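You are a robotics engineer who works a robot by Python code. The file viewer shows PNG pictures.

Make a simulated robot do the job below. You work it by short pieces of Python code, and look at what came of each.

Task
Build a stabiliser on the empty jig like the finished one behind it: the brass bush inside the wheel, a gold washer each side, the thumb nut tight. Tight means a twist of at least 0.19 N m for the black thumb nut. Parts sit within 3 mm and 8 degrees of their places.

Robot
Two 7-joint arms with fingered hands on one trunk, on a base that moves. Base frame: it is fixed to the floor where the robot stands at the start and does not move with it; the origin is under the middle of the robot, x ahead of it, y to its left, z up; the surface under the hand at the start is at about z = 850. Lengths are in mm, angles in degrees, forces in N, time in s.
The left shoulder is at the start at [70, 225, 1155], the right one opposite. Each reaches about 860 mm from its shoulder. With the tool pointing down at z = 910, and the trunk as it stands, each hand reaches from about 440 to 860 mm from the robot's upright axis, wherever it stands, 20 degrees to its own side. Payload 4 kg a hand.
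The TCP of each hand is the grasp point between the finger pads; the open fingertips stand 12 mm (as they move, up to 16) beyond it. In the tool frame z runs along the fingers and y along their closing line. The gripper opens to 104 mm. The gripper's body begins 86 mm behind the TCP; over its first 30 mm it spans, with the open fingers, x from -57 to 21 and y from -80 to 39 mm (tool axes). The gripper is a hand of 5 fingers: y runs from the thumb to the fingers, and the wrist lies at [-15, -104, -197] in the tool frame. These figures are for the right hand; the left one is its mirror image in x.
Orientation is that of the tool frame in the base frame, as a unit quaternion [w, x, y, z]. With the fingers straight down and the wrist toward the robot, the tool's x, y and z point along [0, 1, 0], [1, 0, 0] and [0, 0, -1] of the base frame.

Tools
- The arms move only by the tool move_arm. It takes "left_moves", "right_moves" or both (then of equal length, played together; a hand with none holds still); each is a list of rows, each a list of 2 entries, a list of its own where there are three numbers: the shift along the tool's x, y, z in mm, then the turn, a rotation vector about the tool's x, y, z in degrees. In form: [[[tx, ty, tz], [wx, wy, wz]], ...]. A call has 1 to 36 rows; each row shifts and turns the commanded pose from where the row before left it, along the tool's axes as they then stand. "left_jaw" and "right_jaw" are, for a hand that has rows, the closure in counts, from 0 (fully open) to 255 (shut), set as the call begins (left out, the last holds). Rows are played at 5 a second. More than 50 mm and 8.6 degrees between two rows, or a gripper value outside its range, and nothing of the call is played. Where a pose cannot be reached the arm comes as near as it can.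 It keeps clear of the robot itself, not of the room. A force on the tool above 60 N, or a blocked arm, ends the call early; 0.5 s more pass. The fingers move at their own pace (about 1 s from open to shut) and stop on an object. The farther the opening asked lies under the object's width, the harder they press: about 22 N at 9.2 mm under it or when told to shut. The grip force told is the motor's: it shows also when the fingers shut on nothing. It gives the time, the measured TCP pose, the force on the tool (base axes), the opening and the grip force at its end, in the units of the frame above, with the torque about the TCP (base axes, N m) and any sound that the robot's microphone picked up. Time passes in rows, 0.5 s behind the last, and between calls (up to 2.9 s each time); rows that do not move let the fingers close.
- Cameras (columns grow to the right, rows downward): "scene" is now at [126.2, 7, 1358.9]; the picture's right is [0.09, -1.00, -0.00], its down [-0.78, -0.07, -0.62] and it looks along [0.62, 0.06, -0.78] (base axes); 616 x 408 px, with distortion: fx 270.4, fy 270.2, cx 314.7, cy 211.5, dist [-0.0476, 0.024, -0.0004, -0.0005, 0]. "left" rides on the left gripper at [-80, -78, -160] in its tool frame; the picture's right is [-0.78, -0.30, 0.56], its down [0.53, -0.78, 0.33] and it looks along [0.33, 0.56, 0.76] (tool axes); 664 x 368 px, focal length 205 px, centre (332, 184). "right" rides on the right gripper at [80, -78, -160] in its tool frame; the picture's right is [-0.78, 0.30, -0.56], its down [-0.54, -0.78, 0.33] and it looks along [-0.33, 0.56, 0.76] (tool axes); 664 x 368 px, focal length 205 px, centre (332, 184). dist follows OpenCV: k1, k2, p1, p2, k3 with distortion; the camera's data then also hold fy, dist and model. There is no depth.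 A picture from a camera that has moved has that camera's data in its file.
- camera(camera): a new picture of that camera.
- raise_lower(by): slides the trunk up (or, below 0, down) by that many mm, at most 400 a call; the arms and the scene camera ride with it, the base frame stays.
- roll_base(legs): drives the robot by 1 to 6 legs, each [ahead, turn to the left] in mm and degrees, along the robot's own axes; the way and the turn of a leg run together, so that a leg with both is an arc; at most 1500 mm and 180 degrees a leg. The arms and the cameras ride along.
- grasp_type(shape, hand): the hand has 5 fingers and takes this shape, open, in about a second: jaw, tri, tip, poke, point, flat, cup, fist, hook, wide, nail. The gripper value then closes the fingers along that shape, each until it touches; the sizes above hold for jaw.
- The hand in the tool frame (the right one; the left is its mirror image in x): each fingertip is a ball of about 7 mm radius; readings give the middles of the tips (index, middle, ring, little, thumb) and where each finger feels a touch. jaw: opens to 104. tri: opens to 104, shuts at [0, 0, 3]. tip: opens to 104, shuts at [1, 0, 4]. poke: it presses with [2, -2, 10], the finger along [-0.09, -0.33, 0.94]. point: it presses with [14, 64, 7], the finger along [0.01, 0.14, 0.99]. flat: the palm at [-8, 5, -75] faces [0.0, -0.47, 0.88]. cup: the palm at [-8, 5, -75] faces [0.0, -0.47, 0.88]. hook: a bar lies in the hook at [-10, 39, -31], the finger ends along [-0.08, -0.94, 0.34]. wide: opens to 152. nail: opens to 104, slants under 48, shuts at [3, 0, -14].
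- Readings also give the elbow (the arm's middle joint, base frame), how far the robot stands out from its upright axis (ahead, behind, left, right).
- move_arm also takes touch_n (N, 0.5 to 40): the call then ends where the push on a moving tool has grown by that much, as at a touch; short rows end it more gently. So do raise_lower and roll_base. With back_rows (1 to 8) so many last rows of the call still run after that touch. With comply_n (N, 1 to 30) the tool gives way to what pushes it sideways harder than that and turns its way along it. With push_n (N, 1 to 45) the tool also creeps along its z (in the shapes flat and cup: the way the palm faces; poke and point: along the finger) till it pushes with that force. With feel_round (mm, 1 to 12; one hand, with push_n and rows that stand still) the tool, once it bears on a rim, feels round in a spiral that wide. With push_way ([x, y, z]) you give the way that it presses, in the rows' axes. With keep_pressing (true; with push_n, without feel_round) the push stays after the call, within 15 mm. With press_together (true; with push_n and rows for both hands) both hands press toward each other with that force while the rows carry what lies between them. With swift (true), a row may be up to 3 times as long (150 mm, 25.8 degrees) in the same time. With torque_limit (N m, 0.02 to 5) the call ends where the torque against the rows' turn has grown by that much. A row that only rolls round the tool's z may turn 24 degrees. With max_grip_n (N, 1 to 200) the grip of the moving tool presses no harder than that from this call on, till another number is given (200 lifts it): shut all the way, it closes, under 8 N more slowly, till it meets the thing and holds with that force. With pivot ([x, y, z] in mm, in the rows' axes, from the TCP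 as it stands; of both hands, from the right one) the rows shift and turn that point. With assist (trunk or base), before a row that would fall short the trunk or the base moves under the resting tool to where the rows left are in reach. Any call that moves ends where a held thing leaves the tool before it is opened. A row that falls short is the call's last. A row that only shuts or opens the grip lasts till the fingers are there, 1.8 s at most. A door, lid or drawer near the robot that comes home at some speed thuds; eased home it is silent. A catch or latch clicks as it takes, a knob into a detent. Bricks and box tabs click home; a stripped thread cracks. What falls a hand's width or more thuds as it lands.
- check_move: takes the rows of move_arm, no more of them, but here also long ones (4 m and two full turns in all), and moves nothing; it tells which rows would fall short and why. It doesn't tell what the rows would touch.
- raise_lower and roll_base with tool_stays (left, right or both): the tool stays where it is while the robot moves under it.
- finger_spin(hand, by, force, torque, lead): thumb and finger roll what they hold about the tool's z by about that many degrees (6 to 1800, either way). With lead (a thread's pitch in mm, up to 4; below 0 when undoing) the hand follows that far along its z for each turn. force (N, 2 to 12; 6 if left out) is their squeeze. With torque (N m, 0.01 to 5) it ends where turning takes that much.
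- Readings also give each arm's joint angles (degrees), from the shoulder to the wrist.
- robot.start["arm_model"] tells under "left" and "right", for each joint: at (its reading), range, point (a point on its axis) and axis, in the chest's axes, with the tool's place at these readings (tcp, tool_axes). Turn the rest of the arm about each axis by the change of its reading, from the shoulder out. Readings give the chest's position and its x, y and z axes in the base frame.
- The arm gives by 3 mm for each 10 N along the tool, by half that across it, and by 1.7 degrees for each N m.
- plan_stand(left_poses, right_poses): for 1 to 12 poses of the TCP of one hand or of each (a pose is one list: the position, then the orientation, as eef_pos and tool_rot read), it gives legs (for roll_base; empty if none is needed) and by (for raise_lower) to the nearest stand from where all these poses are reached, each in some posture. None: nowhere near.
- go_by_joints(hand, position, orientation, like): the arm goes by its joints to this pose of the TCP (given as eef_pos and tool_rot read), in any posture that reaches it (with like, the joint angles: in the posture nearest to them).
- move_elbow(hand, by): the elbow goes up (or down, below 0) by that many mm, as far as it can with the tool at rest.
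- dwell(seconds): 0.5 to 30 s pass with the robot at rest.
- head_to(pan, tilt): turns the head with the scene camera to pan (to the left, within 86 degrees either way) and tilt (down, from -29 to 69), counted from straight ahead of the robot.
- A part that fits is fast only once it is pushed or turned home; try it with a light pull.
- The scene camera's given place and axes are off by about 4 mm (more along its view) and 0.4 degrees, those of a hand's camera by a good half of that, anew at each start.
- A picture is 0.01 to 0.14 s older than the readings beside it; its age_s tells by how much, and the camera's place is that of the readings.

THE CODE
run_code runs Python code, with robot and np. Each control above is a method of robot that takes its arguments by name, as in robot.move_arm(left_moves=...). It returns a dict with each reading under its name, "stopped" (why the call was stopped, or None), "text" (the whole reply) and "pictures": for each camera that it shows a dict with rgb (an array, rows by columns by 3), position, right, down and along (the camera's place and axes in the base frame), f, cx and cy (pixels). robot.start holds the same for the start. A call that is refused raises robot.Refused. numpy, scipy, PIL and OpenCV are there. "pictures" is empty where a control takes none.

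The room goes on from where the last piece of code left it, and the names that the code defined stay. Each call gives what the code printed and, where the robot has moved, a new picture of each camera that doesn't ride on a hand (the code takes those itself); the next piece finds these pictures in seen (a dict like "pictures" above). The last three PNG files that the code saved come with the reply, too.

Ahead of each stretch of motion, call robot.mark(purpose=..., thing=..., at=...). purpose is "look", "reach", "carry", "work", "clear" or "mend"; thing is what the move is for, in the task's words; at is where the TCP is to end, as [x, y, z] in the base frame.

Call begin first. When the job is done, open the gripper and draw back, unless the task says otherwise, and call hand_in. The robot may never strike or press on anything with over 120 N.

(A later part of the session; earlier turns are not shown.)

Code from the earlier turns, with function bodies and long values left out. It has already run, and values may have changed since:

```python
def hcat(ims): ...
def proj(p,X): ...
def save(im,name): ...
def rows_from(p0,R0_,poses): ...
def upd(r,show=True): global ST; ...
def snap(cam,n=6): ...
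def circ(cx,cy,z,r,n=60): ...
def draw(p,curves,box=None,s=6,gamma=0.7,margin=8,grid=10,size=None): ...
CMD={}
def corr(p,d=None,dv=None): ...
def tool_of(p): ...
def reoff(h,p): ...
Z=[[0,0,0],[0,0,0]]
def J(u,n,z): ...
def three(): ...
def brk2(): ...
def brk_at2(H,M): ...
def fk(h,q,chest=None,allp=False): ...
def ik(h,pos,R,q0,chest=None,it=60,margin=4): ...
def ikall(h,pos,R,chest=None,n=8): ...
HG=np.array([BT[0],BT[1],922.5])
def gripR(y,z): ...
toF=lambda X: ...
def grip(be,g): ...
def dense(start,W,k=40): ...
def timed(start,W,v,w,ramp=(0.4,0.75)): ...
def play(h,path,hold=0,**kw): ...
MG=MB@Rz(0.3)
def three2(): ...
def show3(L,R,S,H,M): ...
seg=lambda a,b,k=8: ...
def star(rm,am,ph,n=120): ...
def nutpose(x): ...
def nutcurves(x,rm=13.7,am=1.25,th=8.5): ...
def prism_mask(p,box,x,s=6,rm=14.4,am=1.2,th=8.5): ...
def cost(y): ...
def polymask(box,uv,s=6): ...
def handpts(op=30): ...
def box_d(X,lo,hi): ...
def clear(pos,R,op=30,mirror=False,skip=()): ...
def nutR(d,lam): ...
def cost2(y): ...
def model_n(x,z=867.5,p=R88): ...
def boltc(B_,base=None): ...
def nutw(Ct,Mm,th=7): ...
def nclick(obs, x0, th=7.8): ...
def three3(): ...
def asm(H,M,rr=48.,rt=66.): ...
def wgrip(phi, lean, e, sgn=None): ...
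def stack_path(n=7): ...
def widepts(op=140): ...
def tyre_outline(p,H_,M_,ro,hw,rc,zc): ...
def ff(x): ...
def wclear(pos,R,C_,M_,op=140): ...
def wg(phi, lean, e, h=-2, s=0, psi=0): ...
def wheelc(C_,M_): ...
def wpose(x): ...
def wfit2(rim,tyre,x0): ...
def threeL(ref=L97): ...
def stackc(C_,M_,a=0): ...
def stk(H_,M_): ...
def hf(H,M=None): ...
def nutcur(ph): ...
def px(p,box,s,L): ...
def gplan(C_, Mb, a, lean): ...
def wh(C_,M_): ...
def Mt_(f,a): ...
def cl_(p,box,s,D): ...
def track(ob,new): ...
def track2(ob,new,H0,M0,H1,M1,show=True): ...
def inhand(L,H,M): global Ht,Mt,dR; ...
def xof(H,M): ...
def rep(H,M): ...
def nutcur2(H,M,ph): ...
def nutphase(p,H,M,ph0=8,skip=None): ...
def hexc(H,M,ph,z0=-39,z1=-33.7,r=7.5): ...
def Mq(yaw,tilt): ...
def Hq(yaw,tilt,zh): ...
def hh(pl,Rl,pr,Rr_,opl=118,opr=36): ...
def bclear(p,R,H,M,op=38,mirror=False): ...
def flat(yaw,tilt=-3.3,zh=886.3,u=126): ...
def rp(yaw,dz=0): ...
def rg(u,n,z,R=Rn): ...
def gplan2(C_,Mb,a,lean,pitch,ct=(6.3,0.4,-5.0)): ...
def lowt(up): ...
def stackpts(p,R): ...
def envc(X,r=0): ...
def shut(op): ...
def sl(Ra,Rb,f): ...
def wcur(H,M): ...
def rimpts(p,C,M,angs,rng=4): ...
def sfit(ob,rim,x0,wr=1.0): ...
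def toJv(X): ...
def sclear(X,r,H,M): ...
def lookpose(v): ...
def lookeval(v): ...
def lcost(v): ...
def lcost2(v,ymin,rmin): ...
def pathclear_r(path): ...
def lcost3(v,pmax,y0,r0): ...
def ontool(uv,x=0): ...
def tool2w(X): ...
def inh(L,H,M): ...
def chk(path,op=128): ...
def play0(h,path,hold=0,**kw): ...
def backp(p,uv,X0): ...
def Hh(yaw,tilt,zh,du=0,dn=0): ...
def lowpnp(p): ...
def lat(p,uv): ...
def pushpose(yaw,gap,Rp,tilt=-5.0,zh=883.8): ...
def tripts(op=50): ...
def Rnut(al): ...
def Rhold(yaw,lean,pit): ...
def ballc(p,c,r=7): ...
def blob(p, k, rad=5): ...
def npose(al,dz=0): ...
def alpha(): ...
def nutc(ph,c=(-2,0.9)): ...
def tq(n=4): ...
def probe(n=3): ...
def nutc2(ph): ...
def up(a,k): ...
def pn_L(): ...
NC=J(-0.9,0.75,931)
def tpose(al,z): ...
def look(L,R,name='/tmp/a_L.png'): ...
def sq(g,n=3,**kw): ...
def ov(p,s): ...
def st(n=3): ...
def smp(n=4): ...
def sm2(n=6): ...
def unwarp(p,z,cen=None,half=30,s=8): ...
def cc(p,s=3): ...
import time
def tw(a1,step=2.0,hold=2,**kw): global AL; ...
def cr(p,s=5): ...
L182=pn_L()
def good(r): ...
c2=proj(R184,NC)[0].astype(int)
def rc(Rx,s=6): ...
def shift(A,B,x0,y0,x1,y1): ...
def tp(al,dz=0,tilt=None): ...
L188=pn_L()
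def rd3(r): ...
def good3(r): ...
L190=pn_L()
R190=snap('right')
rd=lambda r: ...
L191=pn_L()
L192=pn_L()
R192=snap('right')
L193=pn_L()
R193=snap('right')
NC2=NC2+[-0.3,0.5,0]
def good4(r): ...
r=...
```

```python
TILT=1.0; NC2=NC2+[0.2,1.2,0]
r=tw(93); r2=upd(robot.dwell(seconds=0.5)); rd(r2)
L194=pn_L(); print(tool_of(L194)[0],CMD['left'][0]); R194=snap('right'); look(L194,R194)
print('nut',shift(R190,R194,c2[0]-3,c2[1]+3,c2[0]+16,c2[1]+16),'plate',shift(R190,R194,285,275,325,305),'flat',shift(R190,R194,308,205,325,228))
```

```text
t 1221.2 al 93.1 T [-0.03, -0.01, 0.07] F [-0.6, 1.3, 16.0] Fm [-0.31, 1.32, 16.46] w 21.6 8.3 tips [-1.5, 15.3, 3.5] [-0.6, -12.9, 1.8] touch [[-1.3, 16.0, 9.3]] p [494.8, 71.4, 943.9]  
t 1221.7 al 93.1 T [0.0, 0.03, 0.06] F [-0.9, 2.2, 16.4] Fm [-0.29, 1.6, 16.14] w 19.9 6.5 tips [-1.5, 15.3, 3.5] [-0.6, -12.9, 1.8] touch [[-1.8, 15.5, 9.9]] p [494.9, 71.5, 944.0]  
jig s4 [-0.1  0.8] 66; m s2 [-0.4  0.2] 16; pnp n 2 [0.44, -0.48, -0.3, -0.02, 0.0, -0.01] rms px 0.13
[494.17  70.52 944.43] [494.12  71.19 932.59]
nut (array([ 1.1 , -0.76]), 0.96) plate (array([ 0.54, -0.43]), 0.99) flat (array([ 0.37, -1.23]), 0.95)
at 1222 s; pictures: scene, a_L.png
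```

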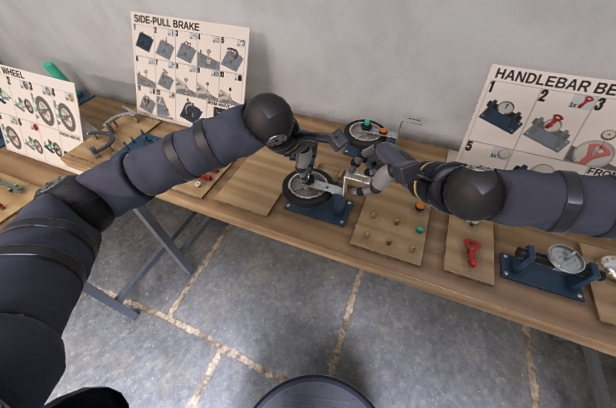

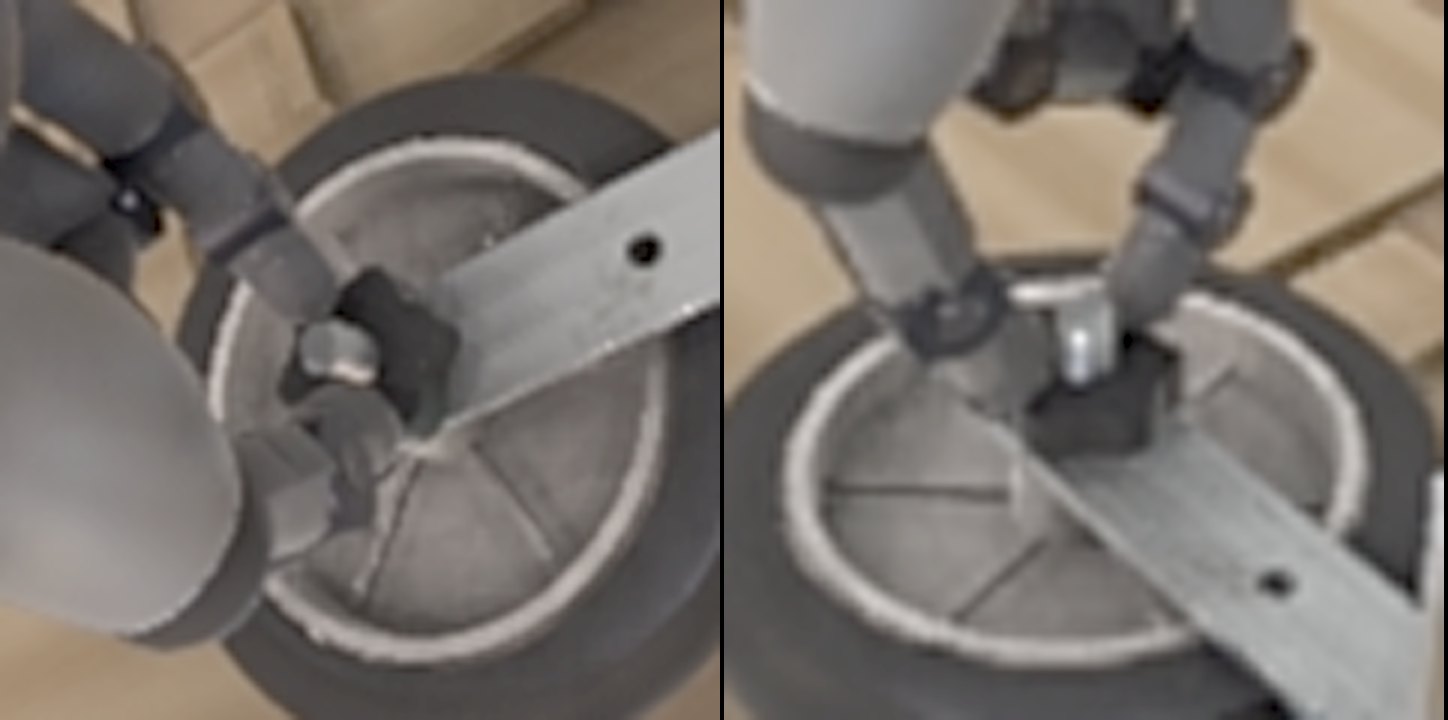

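```python
robot.mark(purpose='mend',thing='black thumb nut',at=tp(104,13)[0].round(1).tolist())
r=play0('left',[tp(93,3),tp(93,8),tp(93,11)],hold=0)
r=play0('left',timed(CMD['left'],[tp(104,13,-2)],3,4),left_jaw=160,hold=1)
L195=pn_L(); print(tool_of(L195)[0],CMD['left'][0]); R195=snap('right'); look(L195,R195); x=nutphase(L195,HG,MG,-2)
```

```text
stopped: None
t: 1222.8 | left joints allow a turn about the tool's z of: [190.0, -140.0]
left pos [493.4  72.2 946.3] rot [  0.24   1.22 -13.07] F [0.4, 1.1, 0.6] T [-0.01, 0.03, 0.03] w 18.8 gf 3.8 tip
   tips [[-1.5, 15.3, 3.5], [8.0, -3.0, -58.0], [25.2, -5.7, -64.4], [39.1, -6.0, -70.1], [-0.6, -12.9, 1.8]] q [69.2, 31.5, -67.3, 106.5, 46.4, -84.6, 53.7]
    left_touch: [[-1.5, 14.4, 9.8], -, -, -, -]
stopped: None
t: 1224.5 | left joints allow a turn about the tool's z of: [210.0, -120.0]
left pos [493.5  71.  946.3] rot [ 0.08 -1.86 -1.94] F [-0.9, 0.0, 0.3] T [-0.04, -0.02, -0.02] w 36.9 gf 0.2 tip
   tips [[0.3, 26.5, 3.6], [9.2, -4.2, -47.4], [25.4, -7.2, -55.1], [35.9, -8.6, -62.1], [0.3, -27.7, 3.6]] q [68.5, 29.5, -68.0, 108.6, 38.8, -91.3, 65.8]
jig s4 [-0.1  0.1] 69; m s2 [-0.3  0.2] 18; pnp n 2 [0.07, -0.12, -0.04, -0.01, -0.0, -0.03] rms px 0.09
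[493.93  71.38 946.88] [493.93  71.26 947.11]
[-0.77  0.88 -1.53 14.32] rms 0.367 1423
at 1224 s; pictures: scene, a_L.png
```

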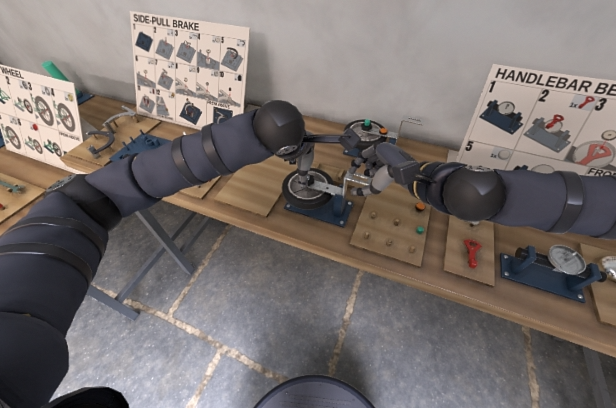

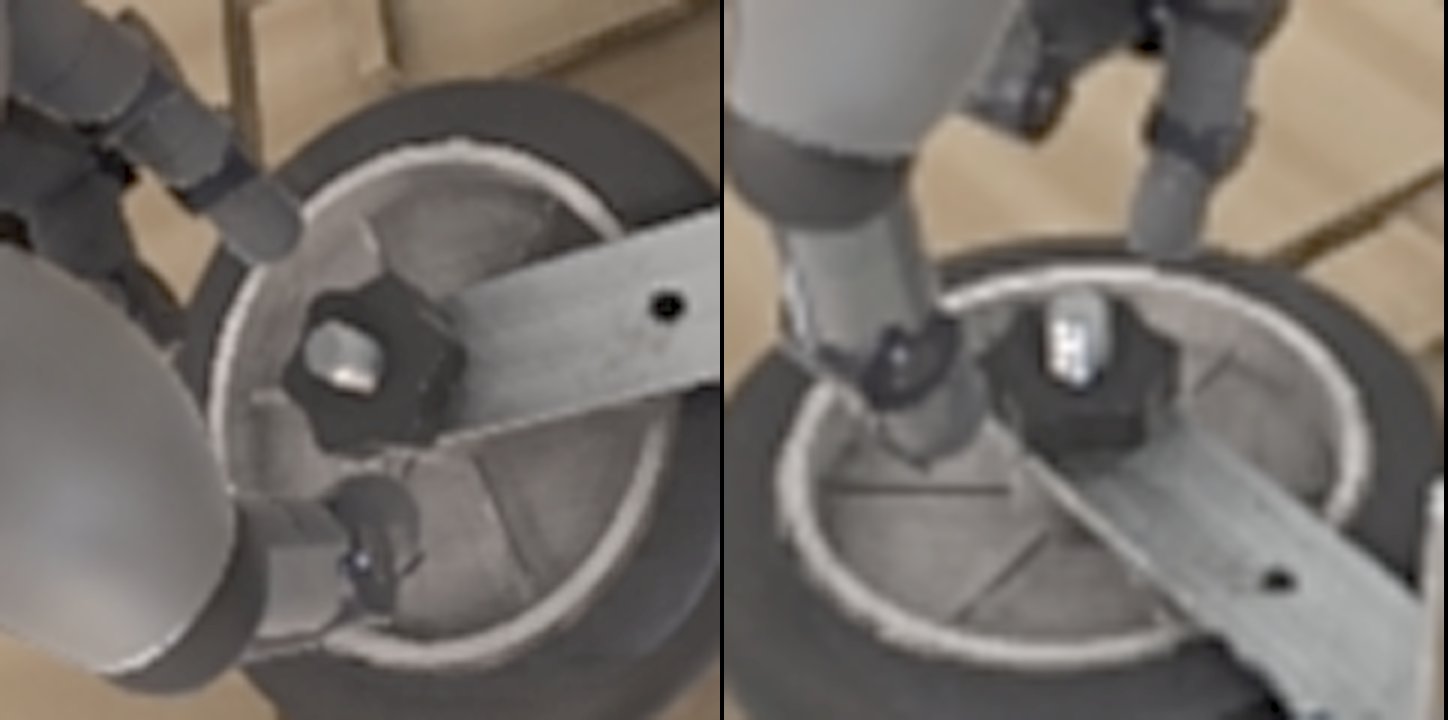

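```python
reoff('left',L195)
NC2=J(-0.8,0.8,930.8)+[0,-0.2,0]; PC=np.array([-0.1,-0.6,3.3]); TILT=-1.5; DZ=0; AL=105
robot.mark(purpose='reach',thing='black thumb nut',at=tp(105)[0].round(1).tolist())
r=play0('left',timed(CMD['left'],[tp(105,8),tp(105)],3.5,3),hold=1,touch_n=4)
assert not r['stopped']
robot.mark(purpose='work',thing='black thumb nut',at=tp(105)[0].round(1).tolist())
def good(r): return (not r['stopped']) and r.get('left_touch') and abs(r['left_mean force'][2])<2.5 and abs(r['left_mean force'][1])<2.5 and r['left_fingertips'][0][1]-r['left_fingertips'][4][1]>38
r=upd(robot.move_arm(left_moves=[Z]*3,left_jaw=191,max_grip_n=10)); rd(r)
if good(r):
    r=upd(robot.move_arm(left_moves=[Z]*2,left_jaw=199,max_grip_n=10)); rd(r)
if good(r):
    r=upd(robot.move_arm(left_moves=[Z]*2,left_jaw=209,max_grip_n=10.5)); rd(r)
    r=upd(robot.dwell(seconds=0.5)); rd(r)
```

```text
tool [493.93  71.38 946.88] reading [493.5  71.  946.3] rot err [-0.02  0.18  0.06]
stopped: None
t: 1226.0 | left joints allow a turn about the tool's z of: [210.0, -120.0]
left pos [494.   68.2 934.3] rot [-0.16 -1.3  -0.97] F [0.0, -0.1, 0.3] T [-0.01, -0.01, 0.0] w 36.9 gf 0.1 tip
   tips [[0.3, 26.5, 3.6], [9.2, -4.2, -47.4], [25.4, -7.2, -55.1], [35.9, -8.6, -62.1], [0.3, -27.7, 3.6]] q [67.4, 28.6, -68.8, 107.6, 37.5, -91.0, 66.9]
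t 1227.3 al 105.1 T [0.02, 0.02, 0.02] F [0.1, 0.4, 0.5] Fm [-0.24, -0.08, -0.29] w 27.6 3.9 tips [-1.9, 18.6, 4.2] [-0.8, -22.9, 3.3] touch [[-0.2, 14.2, 4.4], [-1.6, -16.3, 3.3]] p [494.0, 68.4, 934.3]  
t 1228.2 al 105.1 T [-0.03, 0.0, -0.02] F [0.2, 0.3, 0.2] Fm [-0.23, 0.23, -0.32] w 23.6 4.2 tips [-0.6, 15.6, 2.5] [-0.8, -18.8, 1.7] touch [[-0.8, 15.1, 3.5], [-1.4, -16.8, 3.2]] p [494.0, 66.8, 933.8]
at 1228 s; pictures: scene
```

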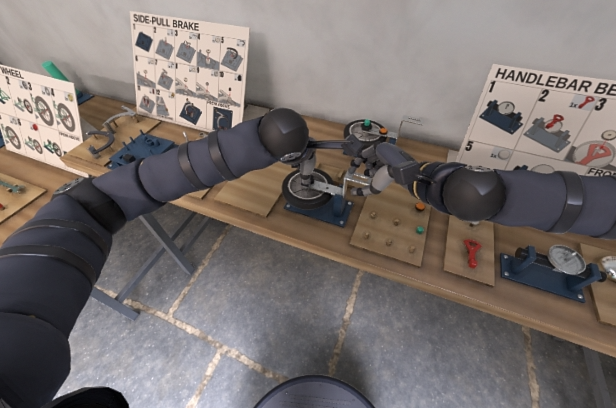

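```python
DZ=-4.5; NC2=NC2+[0.5,0,0]
robot.mark(purpose='mend',thing='black thumb nut',at=tp(104,DZ)[0].round(1).tolist())
r=play0('left',[tp(105,0),tp(105,0),tp(104.5,-1.5),tp(104,-3),tp(104,-4.5)],left_jaw=163,max_grip_n=20,hold=1,touch_n=4); AL=104
assert not r['stopped']
L196=pn_L(); print(tool_of(L196)[0],CMD['left'][0]); R196=snap('right'); look(L196,R196); x=nutphase(L196,HG,MG,-2)
robot.mark(purpose='work',thing='black thumb nut',at=tp(104,DZ)[0].round(1).tolist())
r=upd(robot.move_arm(left_moves=[Z]*3,left_jaw=191)); rd(r)
if good(r):
    r=upd(robot.move_arm(left_moves=[Z]*2,left_jaw=199)); rd(r)
    r=upd(robot.dwell(seconds=0.5)); rd(r)
```

```text
stopped: None
t: 1230.4 | left joints allow a turn about the tool's z of: [210.0, -120.0]
left pos [495.4  68.4 927.7] rot [-0.08 -1.38 -1.94] F [-0.5, -0.8, 0.4] T [0.02, 0.01, -0.02] w 37.7 gf 0.1 tip
   tips [[-0.8, 24.7, 3.8], [7.6, -3.7, -46.7], [25.6, -7.2, -54.4], [35.9, -7.9, -61.7], [0.4, -27.2, 2.6]] q [66.9, 28.9, -69.0, 107.5, 37.4, -89.8, 66.0]
jig s4 [0.6 0.8] 78; m s2 [ 0.2 -0.1] 17; pnp n 2 [0.67, 0.02, -0.23, 0.0, -0.01, 0.02] rms px 0.11
[495.02  67.72 928.24] [494.76  68.53 929.61]
[-0.56  0.67 -3.4  14.28] rms 0.267 1246
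t 1231.9 al 104.1 T [0.04, 0.04, 0.03] F [0.1, 0.2, 0.3] Fm [-0.63, -0.36, -0.04] w 23.7 0.6 tips [-0.9, 17.7, 3.0] [-0.1, -20.8, 3.5] touch [] p [493.8, 69.2, 927.9]
at 1232 s; pictures: scene, a_L.png
```

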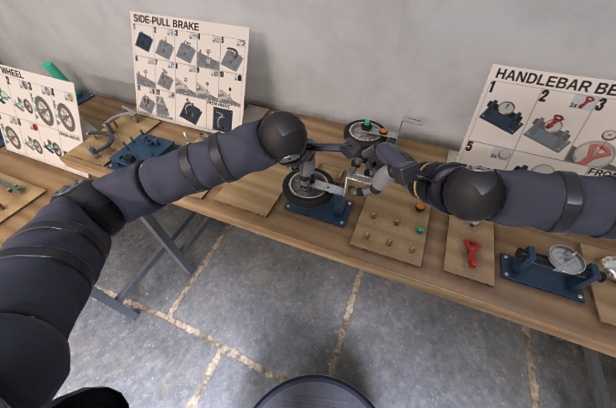

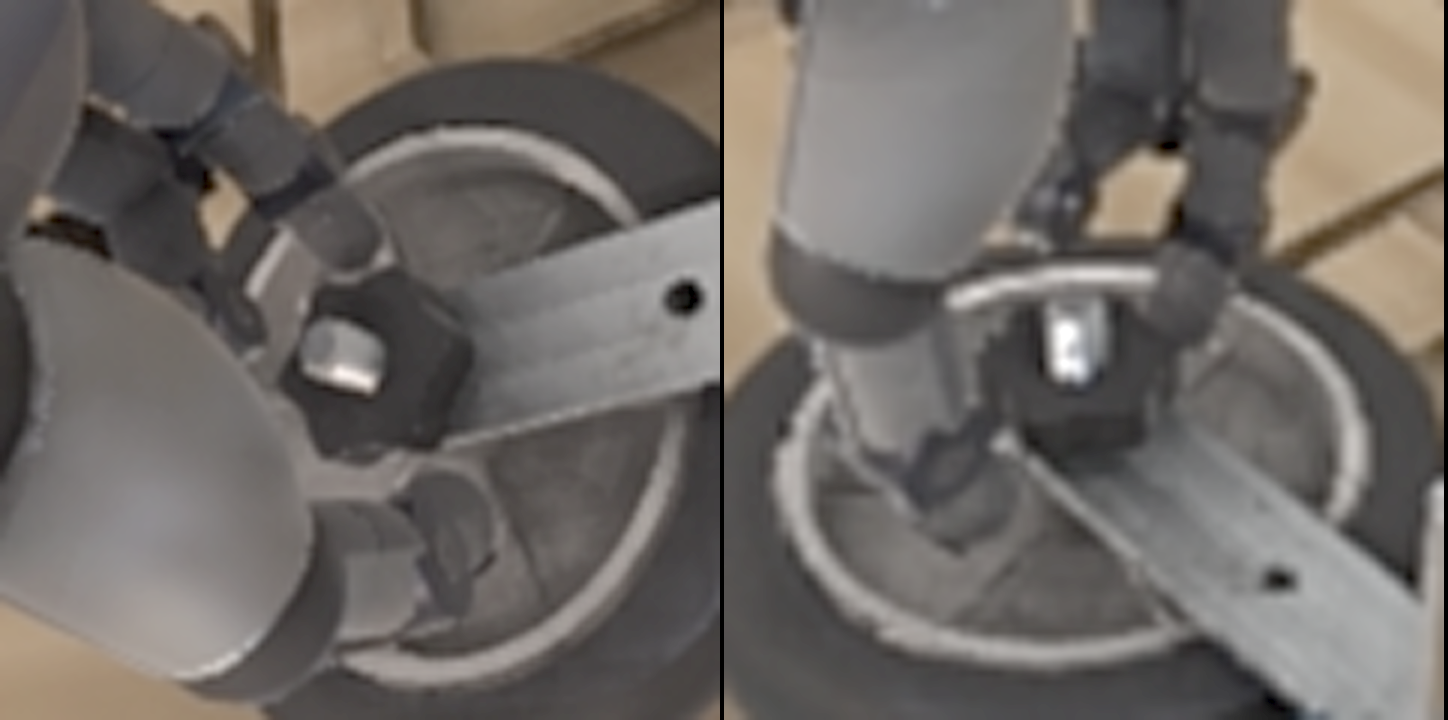

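```python
r=upd(robot.dwell(seconds=0.5)); rd(r); print(r['left_fingertips'][1])
r=upd(robot.dwell(seconds=0.5)); rd(r)
L197=pn_L(); print(tool_of(L197)[0],CMD['left'][0]); R197=snap('right'); look(L197,R197)
```

```text
t 1232.8 al 104.1 T [-0.02, 0.01, 0.05] F [-1.3, -0.5, 0.1] Fm [-0.12, 0.18, -0.18] w 26.8 0.6 tips [-0.1, 18.1, 3.0] [-0.1, -20.8, 3.5] touch [] p [493.7, 69.5, 927.6]  
[8.4, -2.9, -52.9]
t 1233.9 al 104.0 T [-0.01, -0.04, -0.02] F [-0.2, 0.1, 0.5] Fm [-0.48, -0.02, 0.06] w 24.3 0.2 tips [0.1, 20.5, 3.1] [1.5, -20.7, 3.2] touch [] p [493.7, 69.2, 928.3]  
jig s4 [0.1 0.9] 80; m s2 [-0.   0.3] 18; pnp n 2 [0.56, -0.25, -0.08, -0.01, -0.01, 0.0] rms px 0.06
[494.88  68.11 928.35] [494.76  68.53 929.61]
at 1234 s; pictures: scene, a_L.png
```

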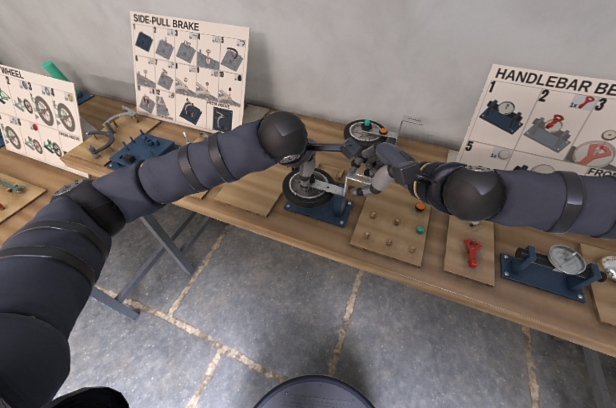

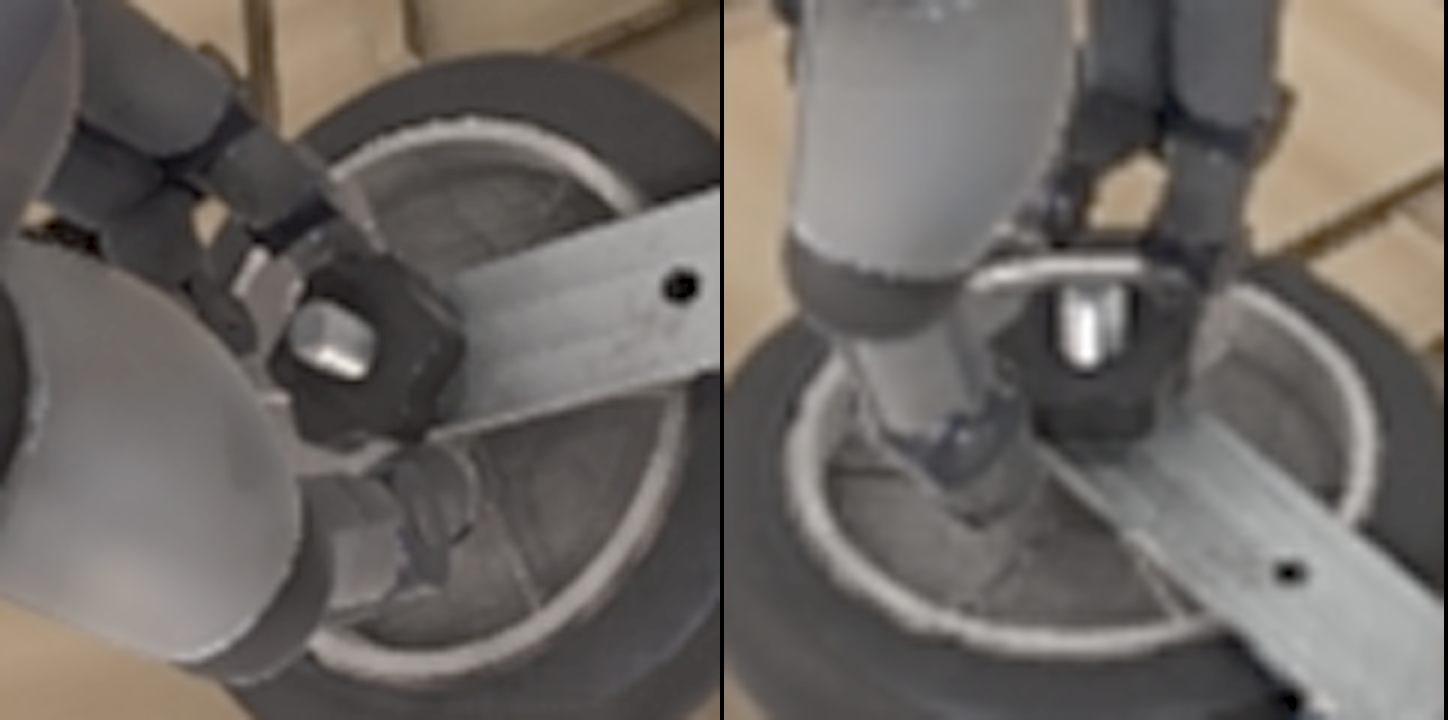

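```python
reoff('left',L197)
NC2=J(-0.7,0.75,931.4)+[0,-0.1,0]; PC=np.array([-0.1,-0.9,3.3]); TILT=-1.5; DZ=0; AL=104
robot.mark(purpose='mend',thing='black thumb nut',at=tp(104)[0].round(1).tolist())
p,R_=CMD['left']
r=play0('left',[(p,R_),(p,R_),tp(104,-4),tp(104,-1.5),tp(104,0)],left_jaw=168,max_grip_n=5,hold=2)
L198=pn_L(); print(tool_of(L198)[0],CMD['left'][0]); R198=snap('right'); look(L198,R198); x=nutphase(L198,HG,MG,-2)
```

```text
tool [494.88  68.11 928.35] reading [493.7  69.2 928.3] rot err [ 0.07  0.25 -0.04]
stopped: None
t: 1236.5 | left joints allow a turn about the tool's z of: [210.0, -120.0]
left pos [494.9  68.2 934.1] rot [ 0.08 -1.22 -1.78] F [-1.1, -0.7, -0.2] T [0.02, 0.0, -0.04] w 33.4 gf 0.0 tip
   tips [[0.7, 24.2, 4.0], [9.7, -3.9, -47.4], [24.8, -7.1, -54.8], [35.9, -7.7, -62.1], [-0.3, -26.9, 3.0]] q [67.4, 28.9, -68.4, 107.8, 38.0, -90.5, 65.8]
    left_mean force: [0.22, -0.02, -0.09]
jig s4 [0.7 1.2] 75; m s2 [0.  0.1] 18; pnp n 2 [0.99, -0.1, -0.29, -0.0, -0.01, 0.0] rms px 0.11
[494.58  67.99 935.39] [494.48  68.54 934.72]
[ -0.31   2.69 -15.78  14.87] rms 0.449 1068
at 1237 s; pictures: scene, a_L.png
```

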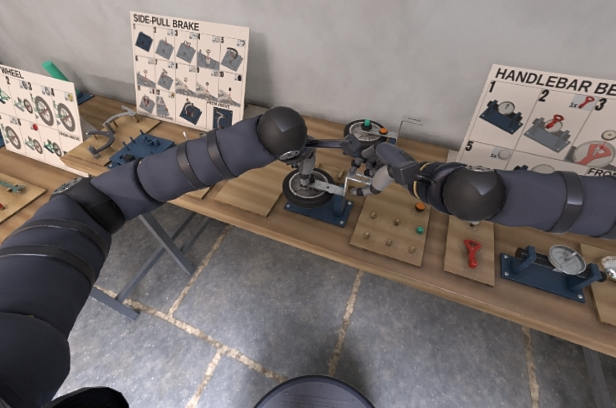

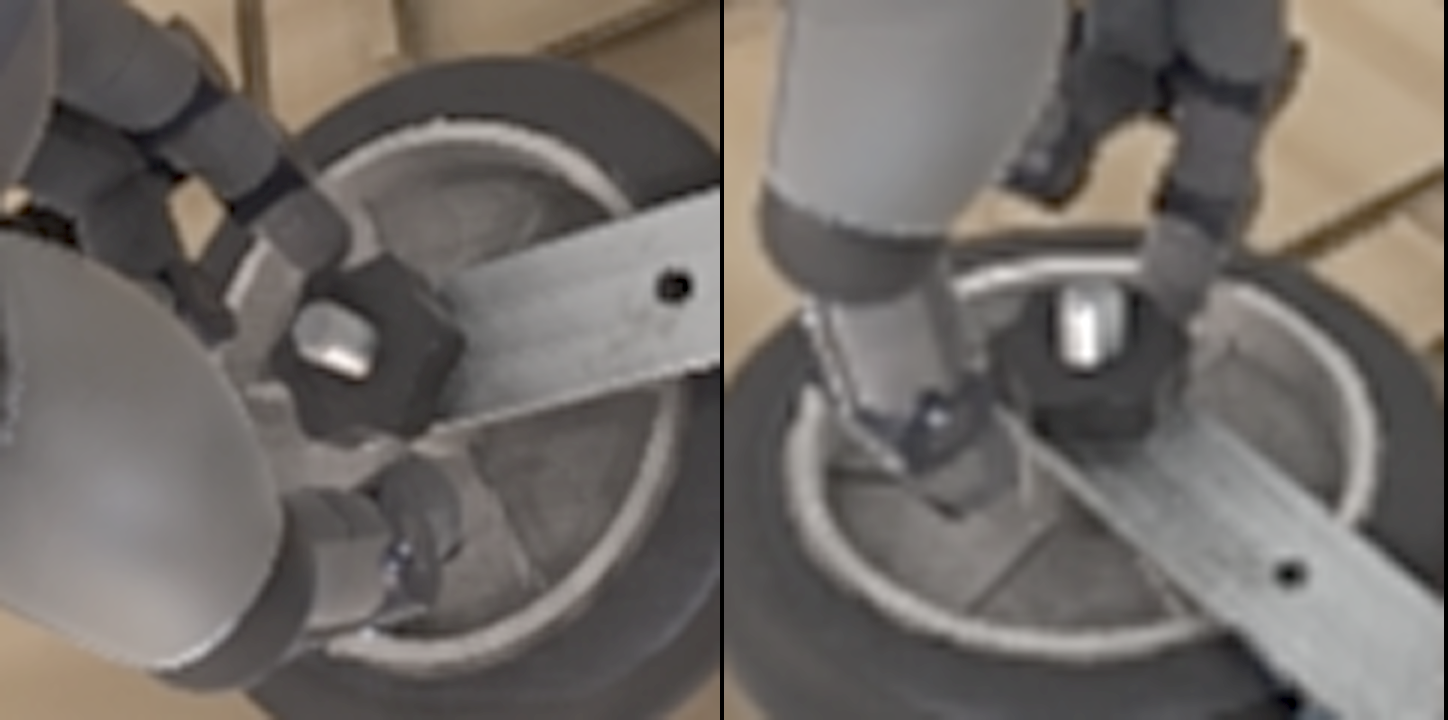

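```python
a,b=rc(R195),rc(R198)
mix=np.dstack([a.mean(2),b.mean(2),b.mean(2)]).astype(np.uint8)
c=proj(corr(L198),NC)[0].astype(int)
def ovl(p):
    cv=[HG+(star(14.2,1.2,-4,90)+[-0.8,0.8,10.5])@MG.T,np.array([J(u,n,925.5) for u in np.arange(20,88,3) for n in (-11.25,12.75)]),circ(*J(-0.7,0.7,0)[:2],916,40.5,90),np.array([J(u,n,977.5) for u in np.arange(88,140,3) for n in (-11.25,12.75)])]
    return draw(p,cv,size=1300,gamma=0.6)
save(np.vstack([hcat([a,b]),hcat([mix,np.zeros_like(mix)])]),'/tmp/a_R.png')
for Rx in (R196,R197,R198): print('nut',shift(R195,Rx,c2[0]-3,c2[1]+3,c2[0]+16,c2[1]+16),'plate',shift(R195,Rx,285,275,325,305),'flat',shift(R195,Rx,308,205,325,228),'tyre',shift(R195,Rx,235,228,290,254))
save(ovl(L198),'/tmp/a_L.png')
```

```text
nut (array([-0.08,  0.04]), 0.98) plate (array([-0.15,  0.04]), 0.99) flat (array([-0.04, -0.11]), 0.99) tyre (array([-0.19, -0.01]), 0.98)
nut (array([ 1.03, -1.49]), 0.94) plate (array([-0.12, -0.02]), 0.99) flat (array([ 3.44, -0.05]), 0.86) tyre (array([ 2.29, -1.22]), 0.97)
nut (array([ 1.05, -1.46]), 0.97) plate (array([-0.08, -0.03]), 1.0) flat (array([3.35, 0.07]), 0.88) tyre (array([ 2.38, -1.08]), 0.97)
at 1237 s; pictures: a_R.png, a_L.png
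```

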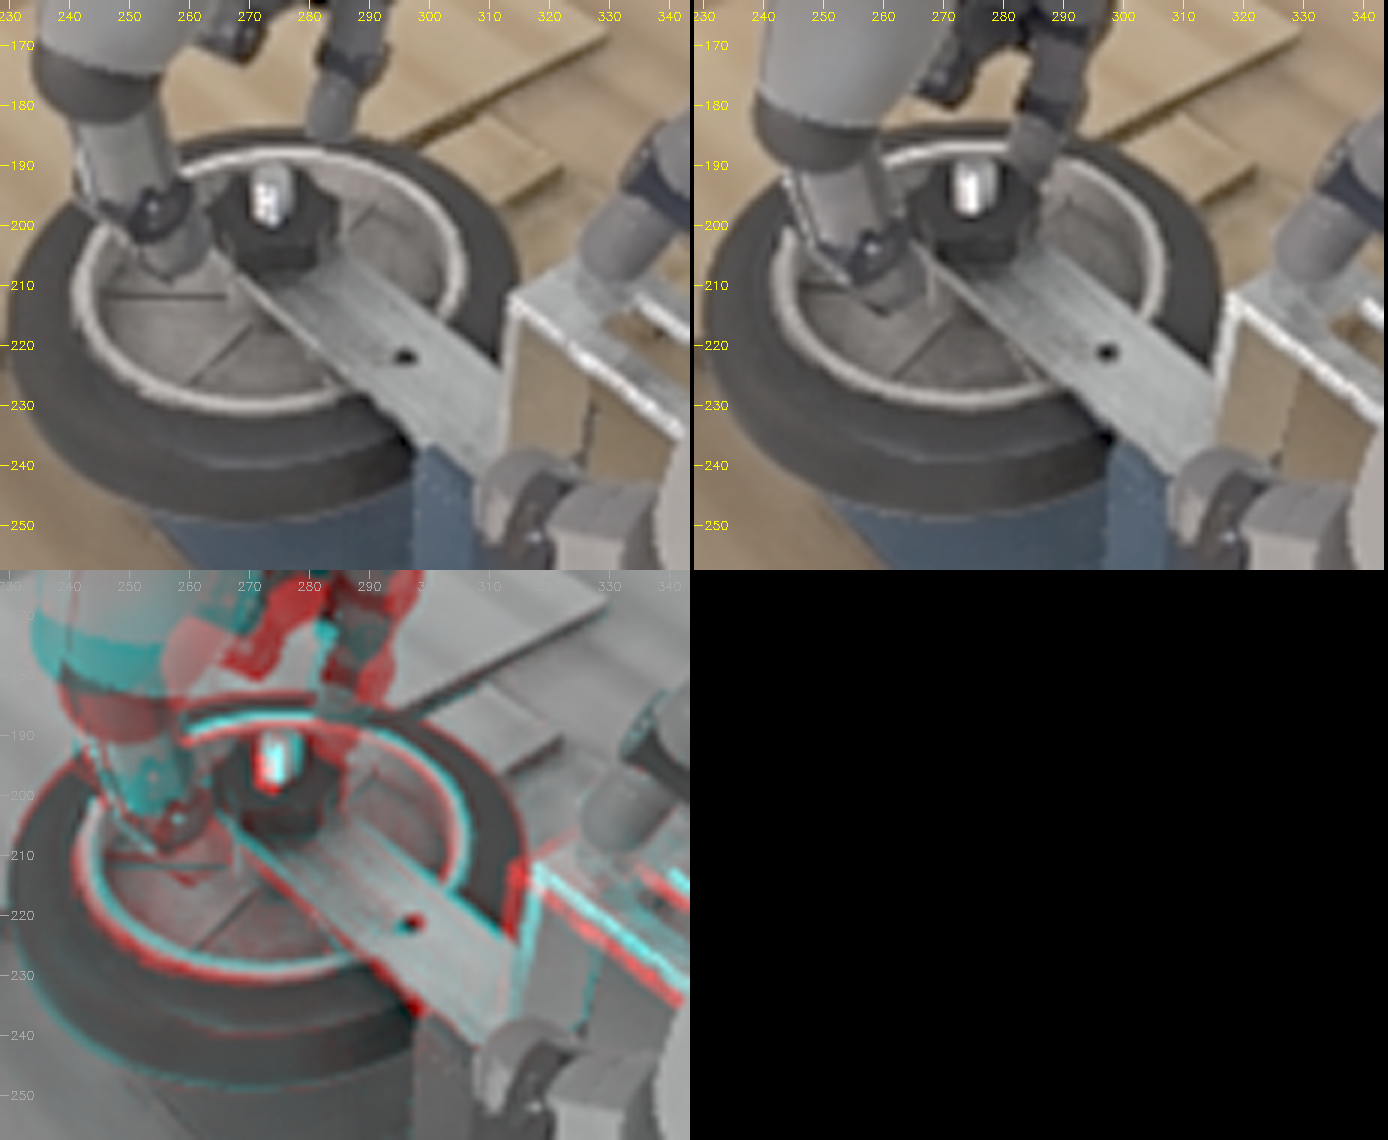

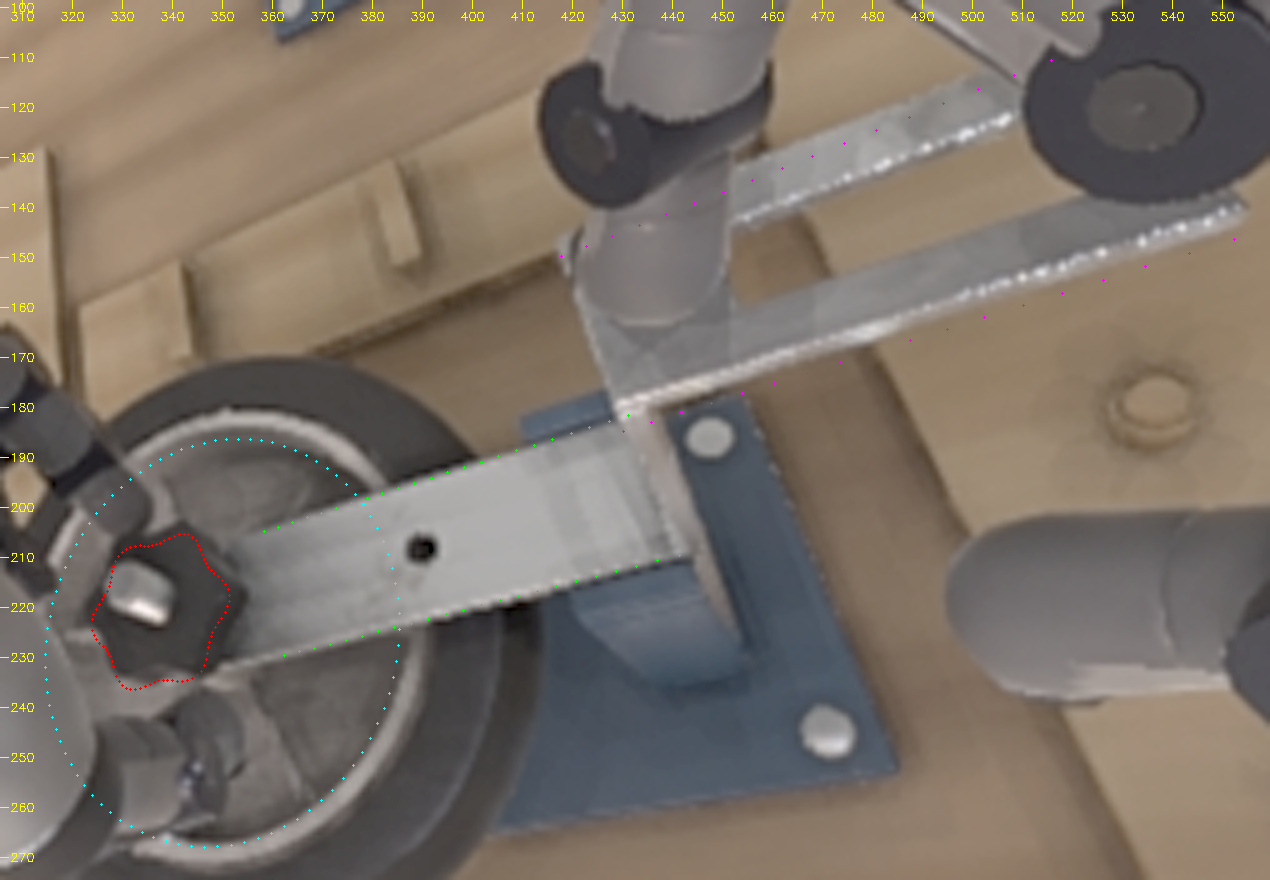

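```python
reoff('left',L198)
robot.mark(purpose='mend',thing='stabiliser in its jig',at=tp(104,-1)[0].round(1).tolist())
rs=rows_from(*CMD['left'],[tp(104,0.5)])+[Z]*2
r=upd(robot.move_arm(left_moves=rs,left_jaw=190,max_grip_n=6)); CMD['left']=tp(104,0.5); rd(r)
def chk():
    Rx=snap('right'); print('nut',shift(R195,Rx,c2[0]-3,c2[1]+3,c2[0]+16,c2[1]+16),'plate',shift(R195,Rx,285,275,325,305),'flat',shift(R195,Rx,308,205,325,228),'tyre',shift(R195,Rx,235,228,290,254)); return Rx
R199=chk()
r=play0('left',[tp(105,-0.5),tp(106.5,-1.5),tp(108,-2.5)],hold=2); rd(r); AL=108; DZ=-2.5
R200=chk(); L200=pn_L(); print(tool_of(L200)[0],CMD['left'][0]); look(L200,R200)
```

```text
tool [494.58  67.99 935.39] reading [494.9  68.2 934.1] rot err [ 0.08  0.15 -0.03]
t 1238.0 al 104.3 T [-0.03, 0.01, 0.01] F [-0.4, -0.6, 0.0] Fm [0.04, 0.08, 0.54] w 28.9 5.6 tips [0.1, 19.6, 4.3] [-0.2, -23.9, 3.4] touch [[-0.1, 14.9, 4.0], [-1.3, -15.7, 3.1]] p [495.0, 69.9, 934.0]  
nut (array([ 0.71, -1.32]), 0.97) plate (array([-0.09,  0.09]), 0.99) flat (array([3.23, 0.53]), 0.9) tyre (array([ 2.11, -0.71]), 0.98)
stopped: None
t: 1239.5 | left joints allow a turn about the tool's z of: [220.0, -120.0]
left pos [493.7  69.9 932.5] rot [-0.08 -1.22  2.03] F [-0.1, 0.6, 1.1] T [-0.01, 0.0, 0.02] w 24.2 gf 2.7 tip
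   tips [[0.3, 17.7, 4.3], [9.0, -3.8, -54.0], [25.0, -6.1, -62.8], [36.3, -6.8, -67.0], [-0.7, -20.0, 2.7]] q [67.1, 27.9, -68.6, 107.4, 36.3, -93.0, 69.3]
    left_mean force: [-0.45, 0.72, 1.21]
    left_touch: [[-1.0, 14.4, 4.0], -, -, -, [0.1, -17.3, 2.7]]
t 1239.5 al 108.1 T [-0.01, 0.0, 0.02] F [-0.1, 0.6, 1.1] Fm [-0.45, 0.72, 1.21] w 24.2 2.7 tips [0.3, 17.7, 4.3] [-0.7, -20.0, 2.7] touch [[-1.0, 14.4, 4.0], [0.1, -17.3, 2.7]] p [493.7, 69.9, 932.5]  
nut (array([ 0.11, -0.25]), 0.98) plate (array([0.08, 0.  ]), 0.99) flat (array([ 1.48, -0.49]), 0.95) tyre (array([0.86, 0.28]), 0.99)
jig s4 [0.  1.3] 75; m s2 [0.1 0.6] 19; pnp n 2 [0.75, -0.41, 0.13, -0.02, -0.04, 0.0] rms px 0.06
[494.61  69.13 932.41] [494.47  68.59 932.22]
at 1240 s; pictures: scene, a_L.png
```

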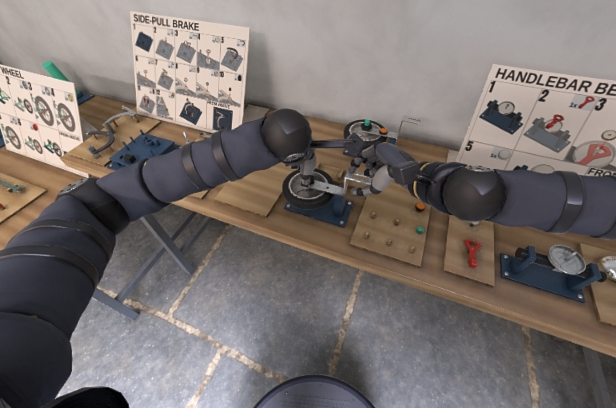

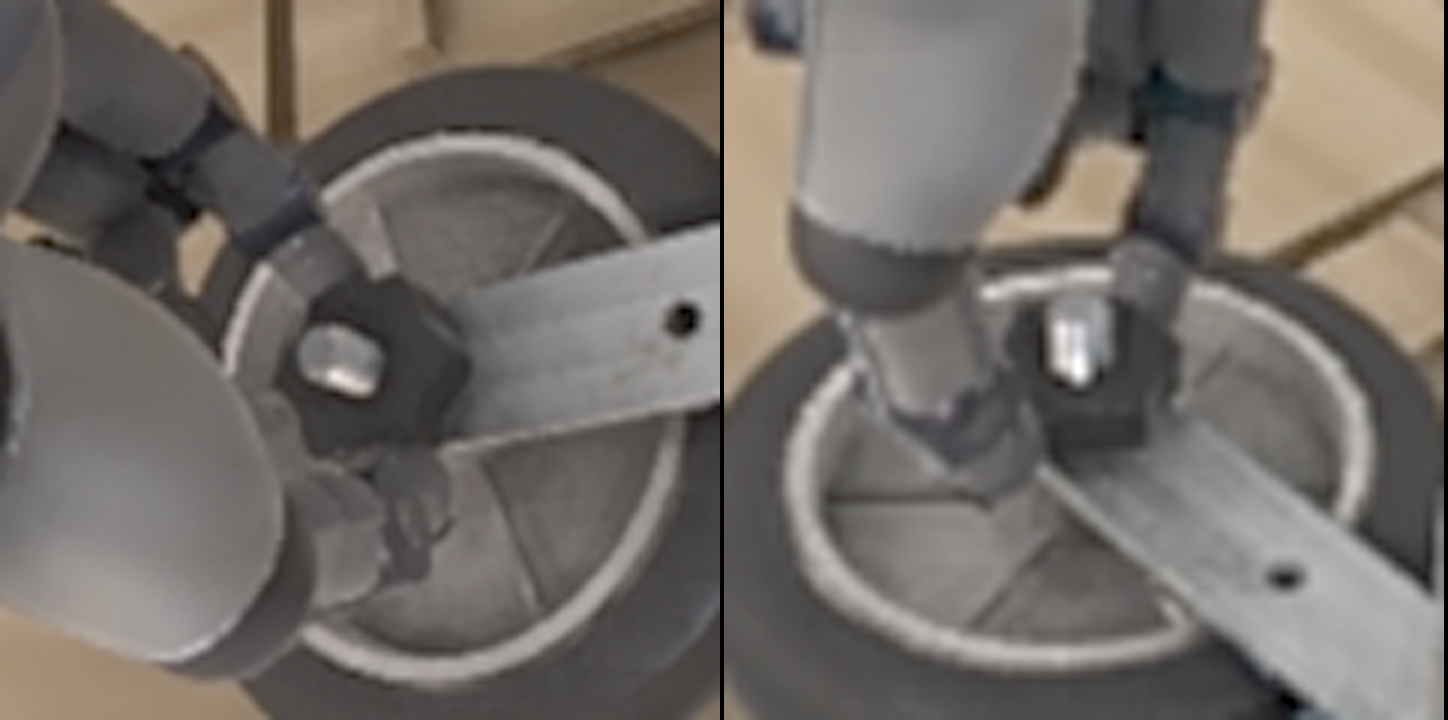

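```python
for s_ in (0.5,1.5):
    t0=time.time(); r=upd(robot.dwell(seconds=s_)); print('wall',round(time.time()-t0,2)); rd(r)
```

```text
wall 1.94
t 1240.0 al 108.1 T [-0.02, 0.02, 0.02] F [0.1, 0.1, 1.1] Fm [-0.57, 0.56, 0.88] w 22.5 1.1 tips [0.3, 17.7, 4.3] [0.0, -20.7, 2.6] touch [[0.1, 14.2, 4.3], [0.1, -16.6, 3.0]] p [493.7, 69.8, 932.8]  
wall 4.24
t 1241.5 al 108.1 T [-0.03, -0.02, 0.0] F [-0.4, 0.3, 0.6] Fm [-0.2, 0.3, 0.79] w 22.0 0.1 tips [0.2, 18.9, 3.7] [1.3, -21.4, 3.1] touch [[-0.1, -17.2, 2.6]] p [493.7, 69.7, 932.6]  
at 1242 s; pictures: scene
```

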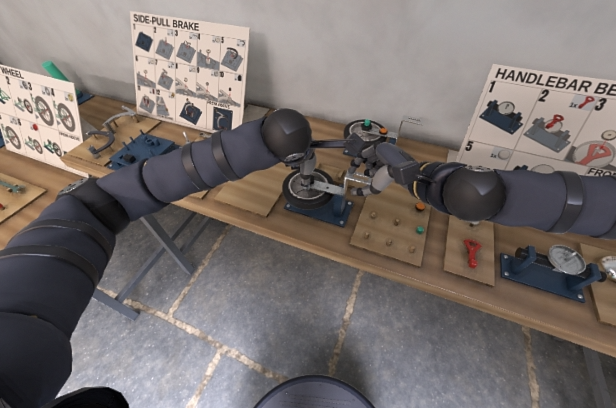

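```python
DZ=0.6; NC2=NC2+[0,-0.4,0]
robot.mark(purpose='work',thing='black thumb nut',at=tp(104,DZ)[0].round(1).tolist())
r=tw(106,step=1.0); 
def ok2(r): return (not r['stopped']) and r.get('left_touch') and abs(r['left_mean force'][2])<2.5 and abs(r['left_mean force'][1])<2.5
for jw in (200,209,218):
    r=upd(robot.move_arm(left_moves=[Z]*2,left_jaw=jw,max_grip_n=20)); rd(r)
    r2=upd(robot.dwell(seconds=0.5)); rd(r2)
    if not ok2(r2) or r2['left_grip_force']>9: break
```

```text
t 1242.4 al 106.2 T [0.0, 0.01, 0.01] F [0.0, -0.1, 0.3] Fm [-0.37, -0.33, 0.38] w 22.0 0.9 tips [0.2, 18.9, 3.7] [-0.2, -20.9, 2.5] touch [[-0.3, 14.2, 3.9], [-0.7, -17.7, 3.9]] p [493.8, 69.1, 934.6]  
t 1243.3 al 106.2 T [0.01, 0.02, -0.01] F [-0.8, -0.3, -1.3] Fm [-0.26, 0.13, -0.31] w 22.8 0.0 tips [0.2, 18.9, 3.7] [0.0, -19.8, 2.6] touch [[0.6, 15.0, 3.9], [0.3, -16.3, 3.4]] p [493.7, 69.0, 934.8]  
t 1243.8 al 106.2 T [0.02, -0.05, 0.0] F [0.4, -0.1, 0.4] Fm [-0.55, 0.63, -0.05] w 23.7 5.3 tips [-0.6, 17.8, 3.8] [0.0, -19.8, 2.6] touch [[-0.1, 15.2, 4.5], [-0.2, -15.6, 3.4]] p [493.8, 69.1, 934.5]  
t 1244.7 al 106.2 T [0.0, -0.02, 0.02] F [0.1, 0.6, -0.1] Fm [-0.86, 0.37, -0.03] w 21.8 9.2 tips [-0.6, 17.8, 3.8] [0.3, -19.4, 3.6] touch [[-0.5, 15.3, 3.8], [-1.2, -15.8, 3.0]] p [493.8, 69.1, 934.6]  
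t 1245.2 al 106.2 T [-0.02, 0.0, -0.02] F [0.3, 1.5, 0.8] Fm [-0.49, 0.79, -0.2] w 22.1 8.6 tips [-0.9, 18.1, 4.2] [0.3, -19.4, 3.6] touch [[-0.6, 15.3, 3.9], [0.2, -16.4, 2.9]] p [493.9, 69.2, 934.7]  
t 1246.1 al 106.0 T [0.03, 0.04, -0.02] F [-0.8, 0.5, 0.1] Fm [-0.61, 0.62, -0.21] w 20.4 14.0 tips [0.7, 17.4, 4.0] [0.2, -17.8, 3.3] touch [[0.1, 14.9, 3.7], [0.1, -15.6, 3.7]] p [493.6, 68.9, 934.7]  
t 1246.6 al 106.2 T [0.01, 0.0, -0.03] F [-0.7, 0.2, 0.1] Fm [-0.95, 0.89, 0.39] w 20.3 13.0 tips [-0.4, 18.0, 4.3] [0.2, -17.8, 3.3] touch [[0.2, 14.5, 4.2], [-0.2, -15.5, 2.7]] p [493.7, 69.2, 934.7]
at 1247 s; pictures: scene
```

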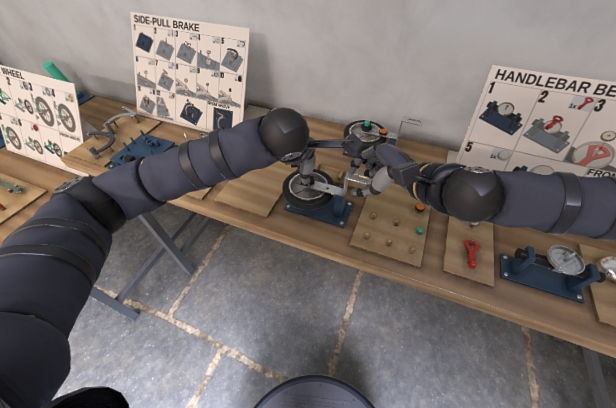

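```python
NC2=NC2+[-0.3,-0.2,0]
for a in (102,98):
    r=tw(a); r2=upd(robot.dwell(seconds=0.5)); rd(r2)
    if not ok2(r2) or (r['left_ft_torque'][2]+r2['left_ft_torque'][2])/2>0.11: break
```

```text
t 1247.8 al 102.1 T [0.03, 0.01, -0.02] F [-1.3, 0.7, 0.5] Fm [-0.68, 1.37, -0.2] w 20.7 14.2 tips [0.3, 16.0, 4.0] [-1.0, -16.8, 2.5] touch [[0.5, 15.0, 3.7], [-1.0, -16.1, 2.8]] p [493.8, 68.8, 934.6]  
t 1248.3 al 102.1 T [-0.01, 0.0, -0.01] F [-0.3, 0.6, -0.1] Fm [-1.1, 1.01, 0.43] w 20.6 13.0 tips [0.3, 16.0, 4.0] [-1.0, -16.8, 2.5] touch [[0.4, 14.6, 4.2], [-1.6, -15.4, 2.1]] p [493.8, 68.8, 934.7]  
t 1249.3 al 98.3 T [0.02, -0.01, 0.01] F [1.4, 2.3, 0.1] Fm [-0.09, 1.67, 0.32] w 20.8 13.6 tips [-1.2, 16.4, 4.1] [-1.0, -16.8, 2.5] touch [[-1.3, 16.5, 3.6], [-1.0, -14.3, 2.4]] p [493.3, 68.3, 935.8]  
t 1249.9 al 98.3 T [0.03, -0.03, 0.05] F [0.8, 1.2, -0.3] Fm [0.43, 1.99, 0.29] w 20.8 13.7 tips [-1.2, 16.4, 4.1] [-1.0, -16.8, 2.5] touch [[-0.3, 16.6, 4.0], [-1.2, -14.2, 2.7]] p [493.2, 68.4, 935.8]
at 1250 s; pictures: scene
```

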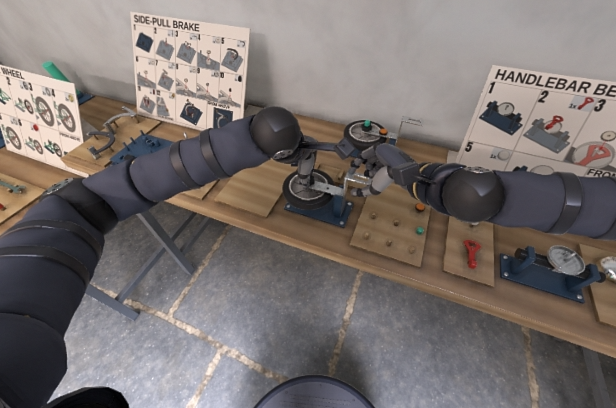

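```python
R201=chk(); L201=pn_L(); print(tool_of(L201)[0],CMD['left'][0]); look(L201,R201)
save(np.vstack([hcat([unwarp(Lx,934,half=25,s=7) for Lx in (L195,L196,L198,L200)]),hcat([unwarp(Lx,934,half=25,s=7) for Lx in (L201,L182,L188,L190)])]),'/tmp/a_R.png')
```

```text
nut (array([ 0.67, -0.19]), 0.98) plate (array([0.02, 0.3 ]), 0.98) flat (array([ 1.69, -0.62]), 0.95) tyre (array([1.21, 0.02]), 0.99)
jig s4 [-0.2  0.7] 71; m s2 [-0.3  0.6] 17; pnp n 2 [0.3, -0.46, 0.11, -0.02, -0.02, -0.03] rms px 0.08
[493.35  68.54 935.55] [494.18  67.85 935.32]
at 1250 s; pictures: a_L.png, a_R.png
```

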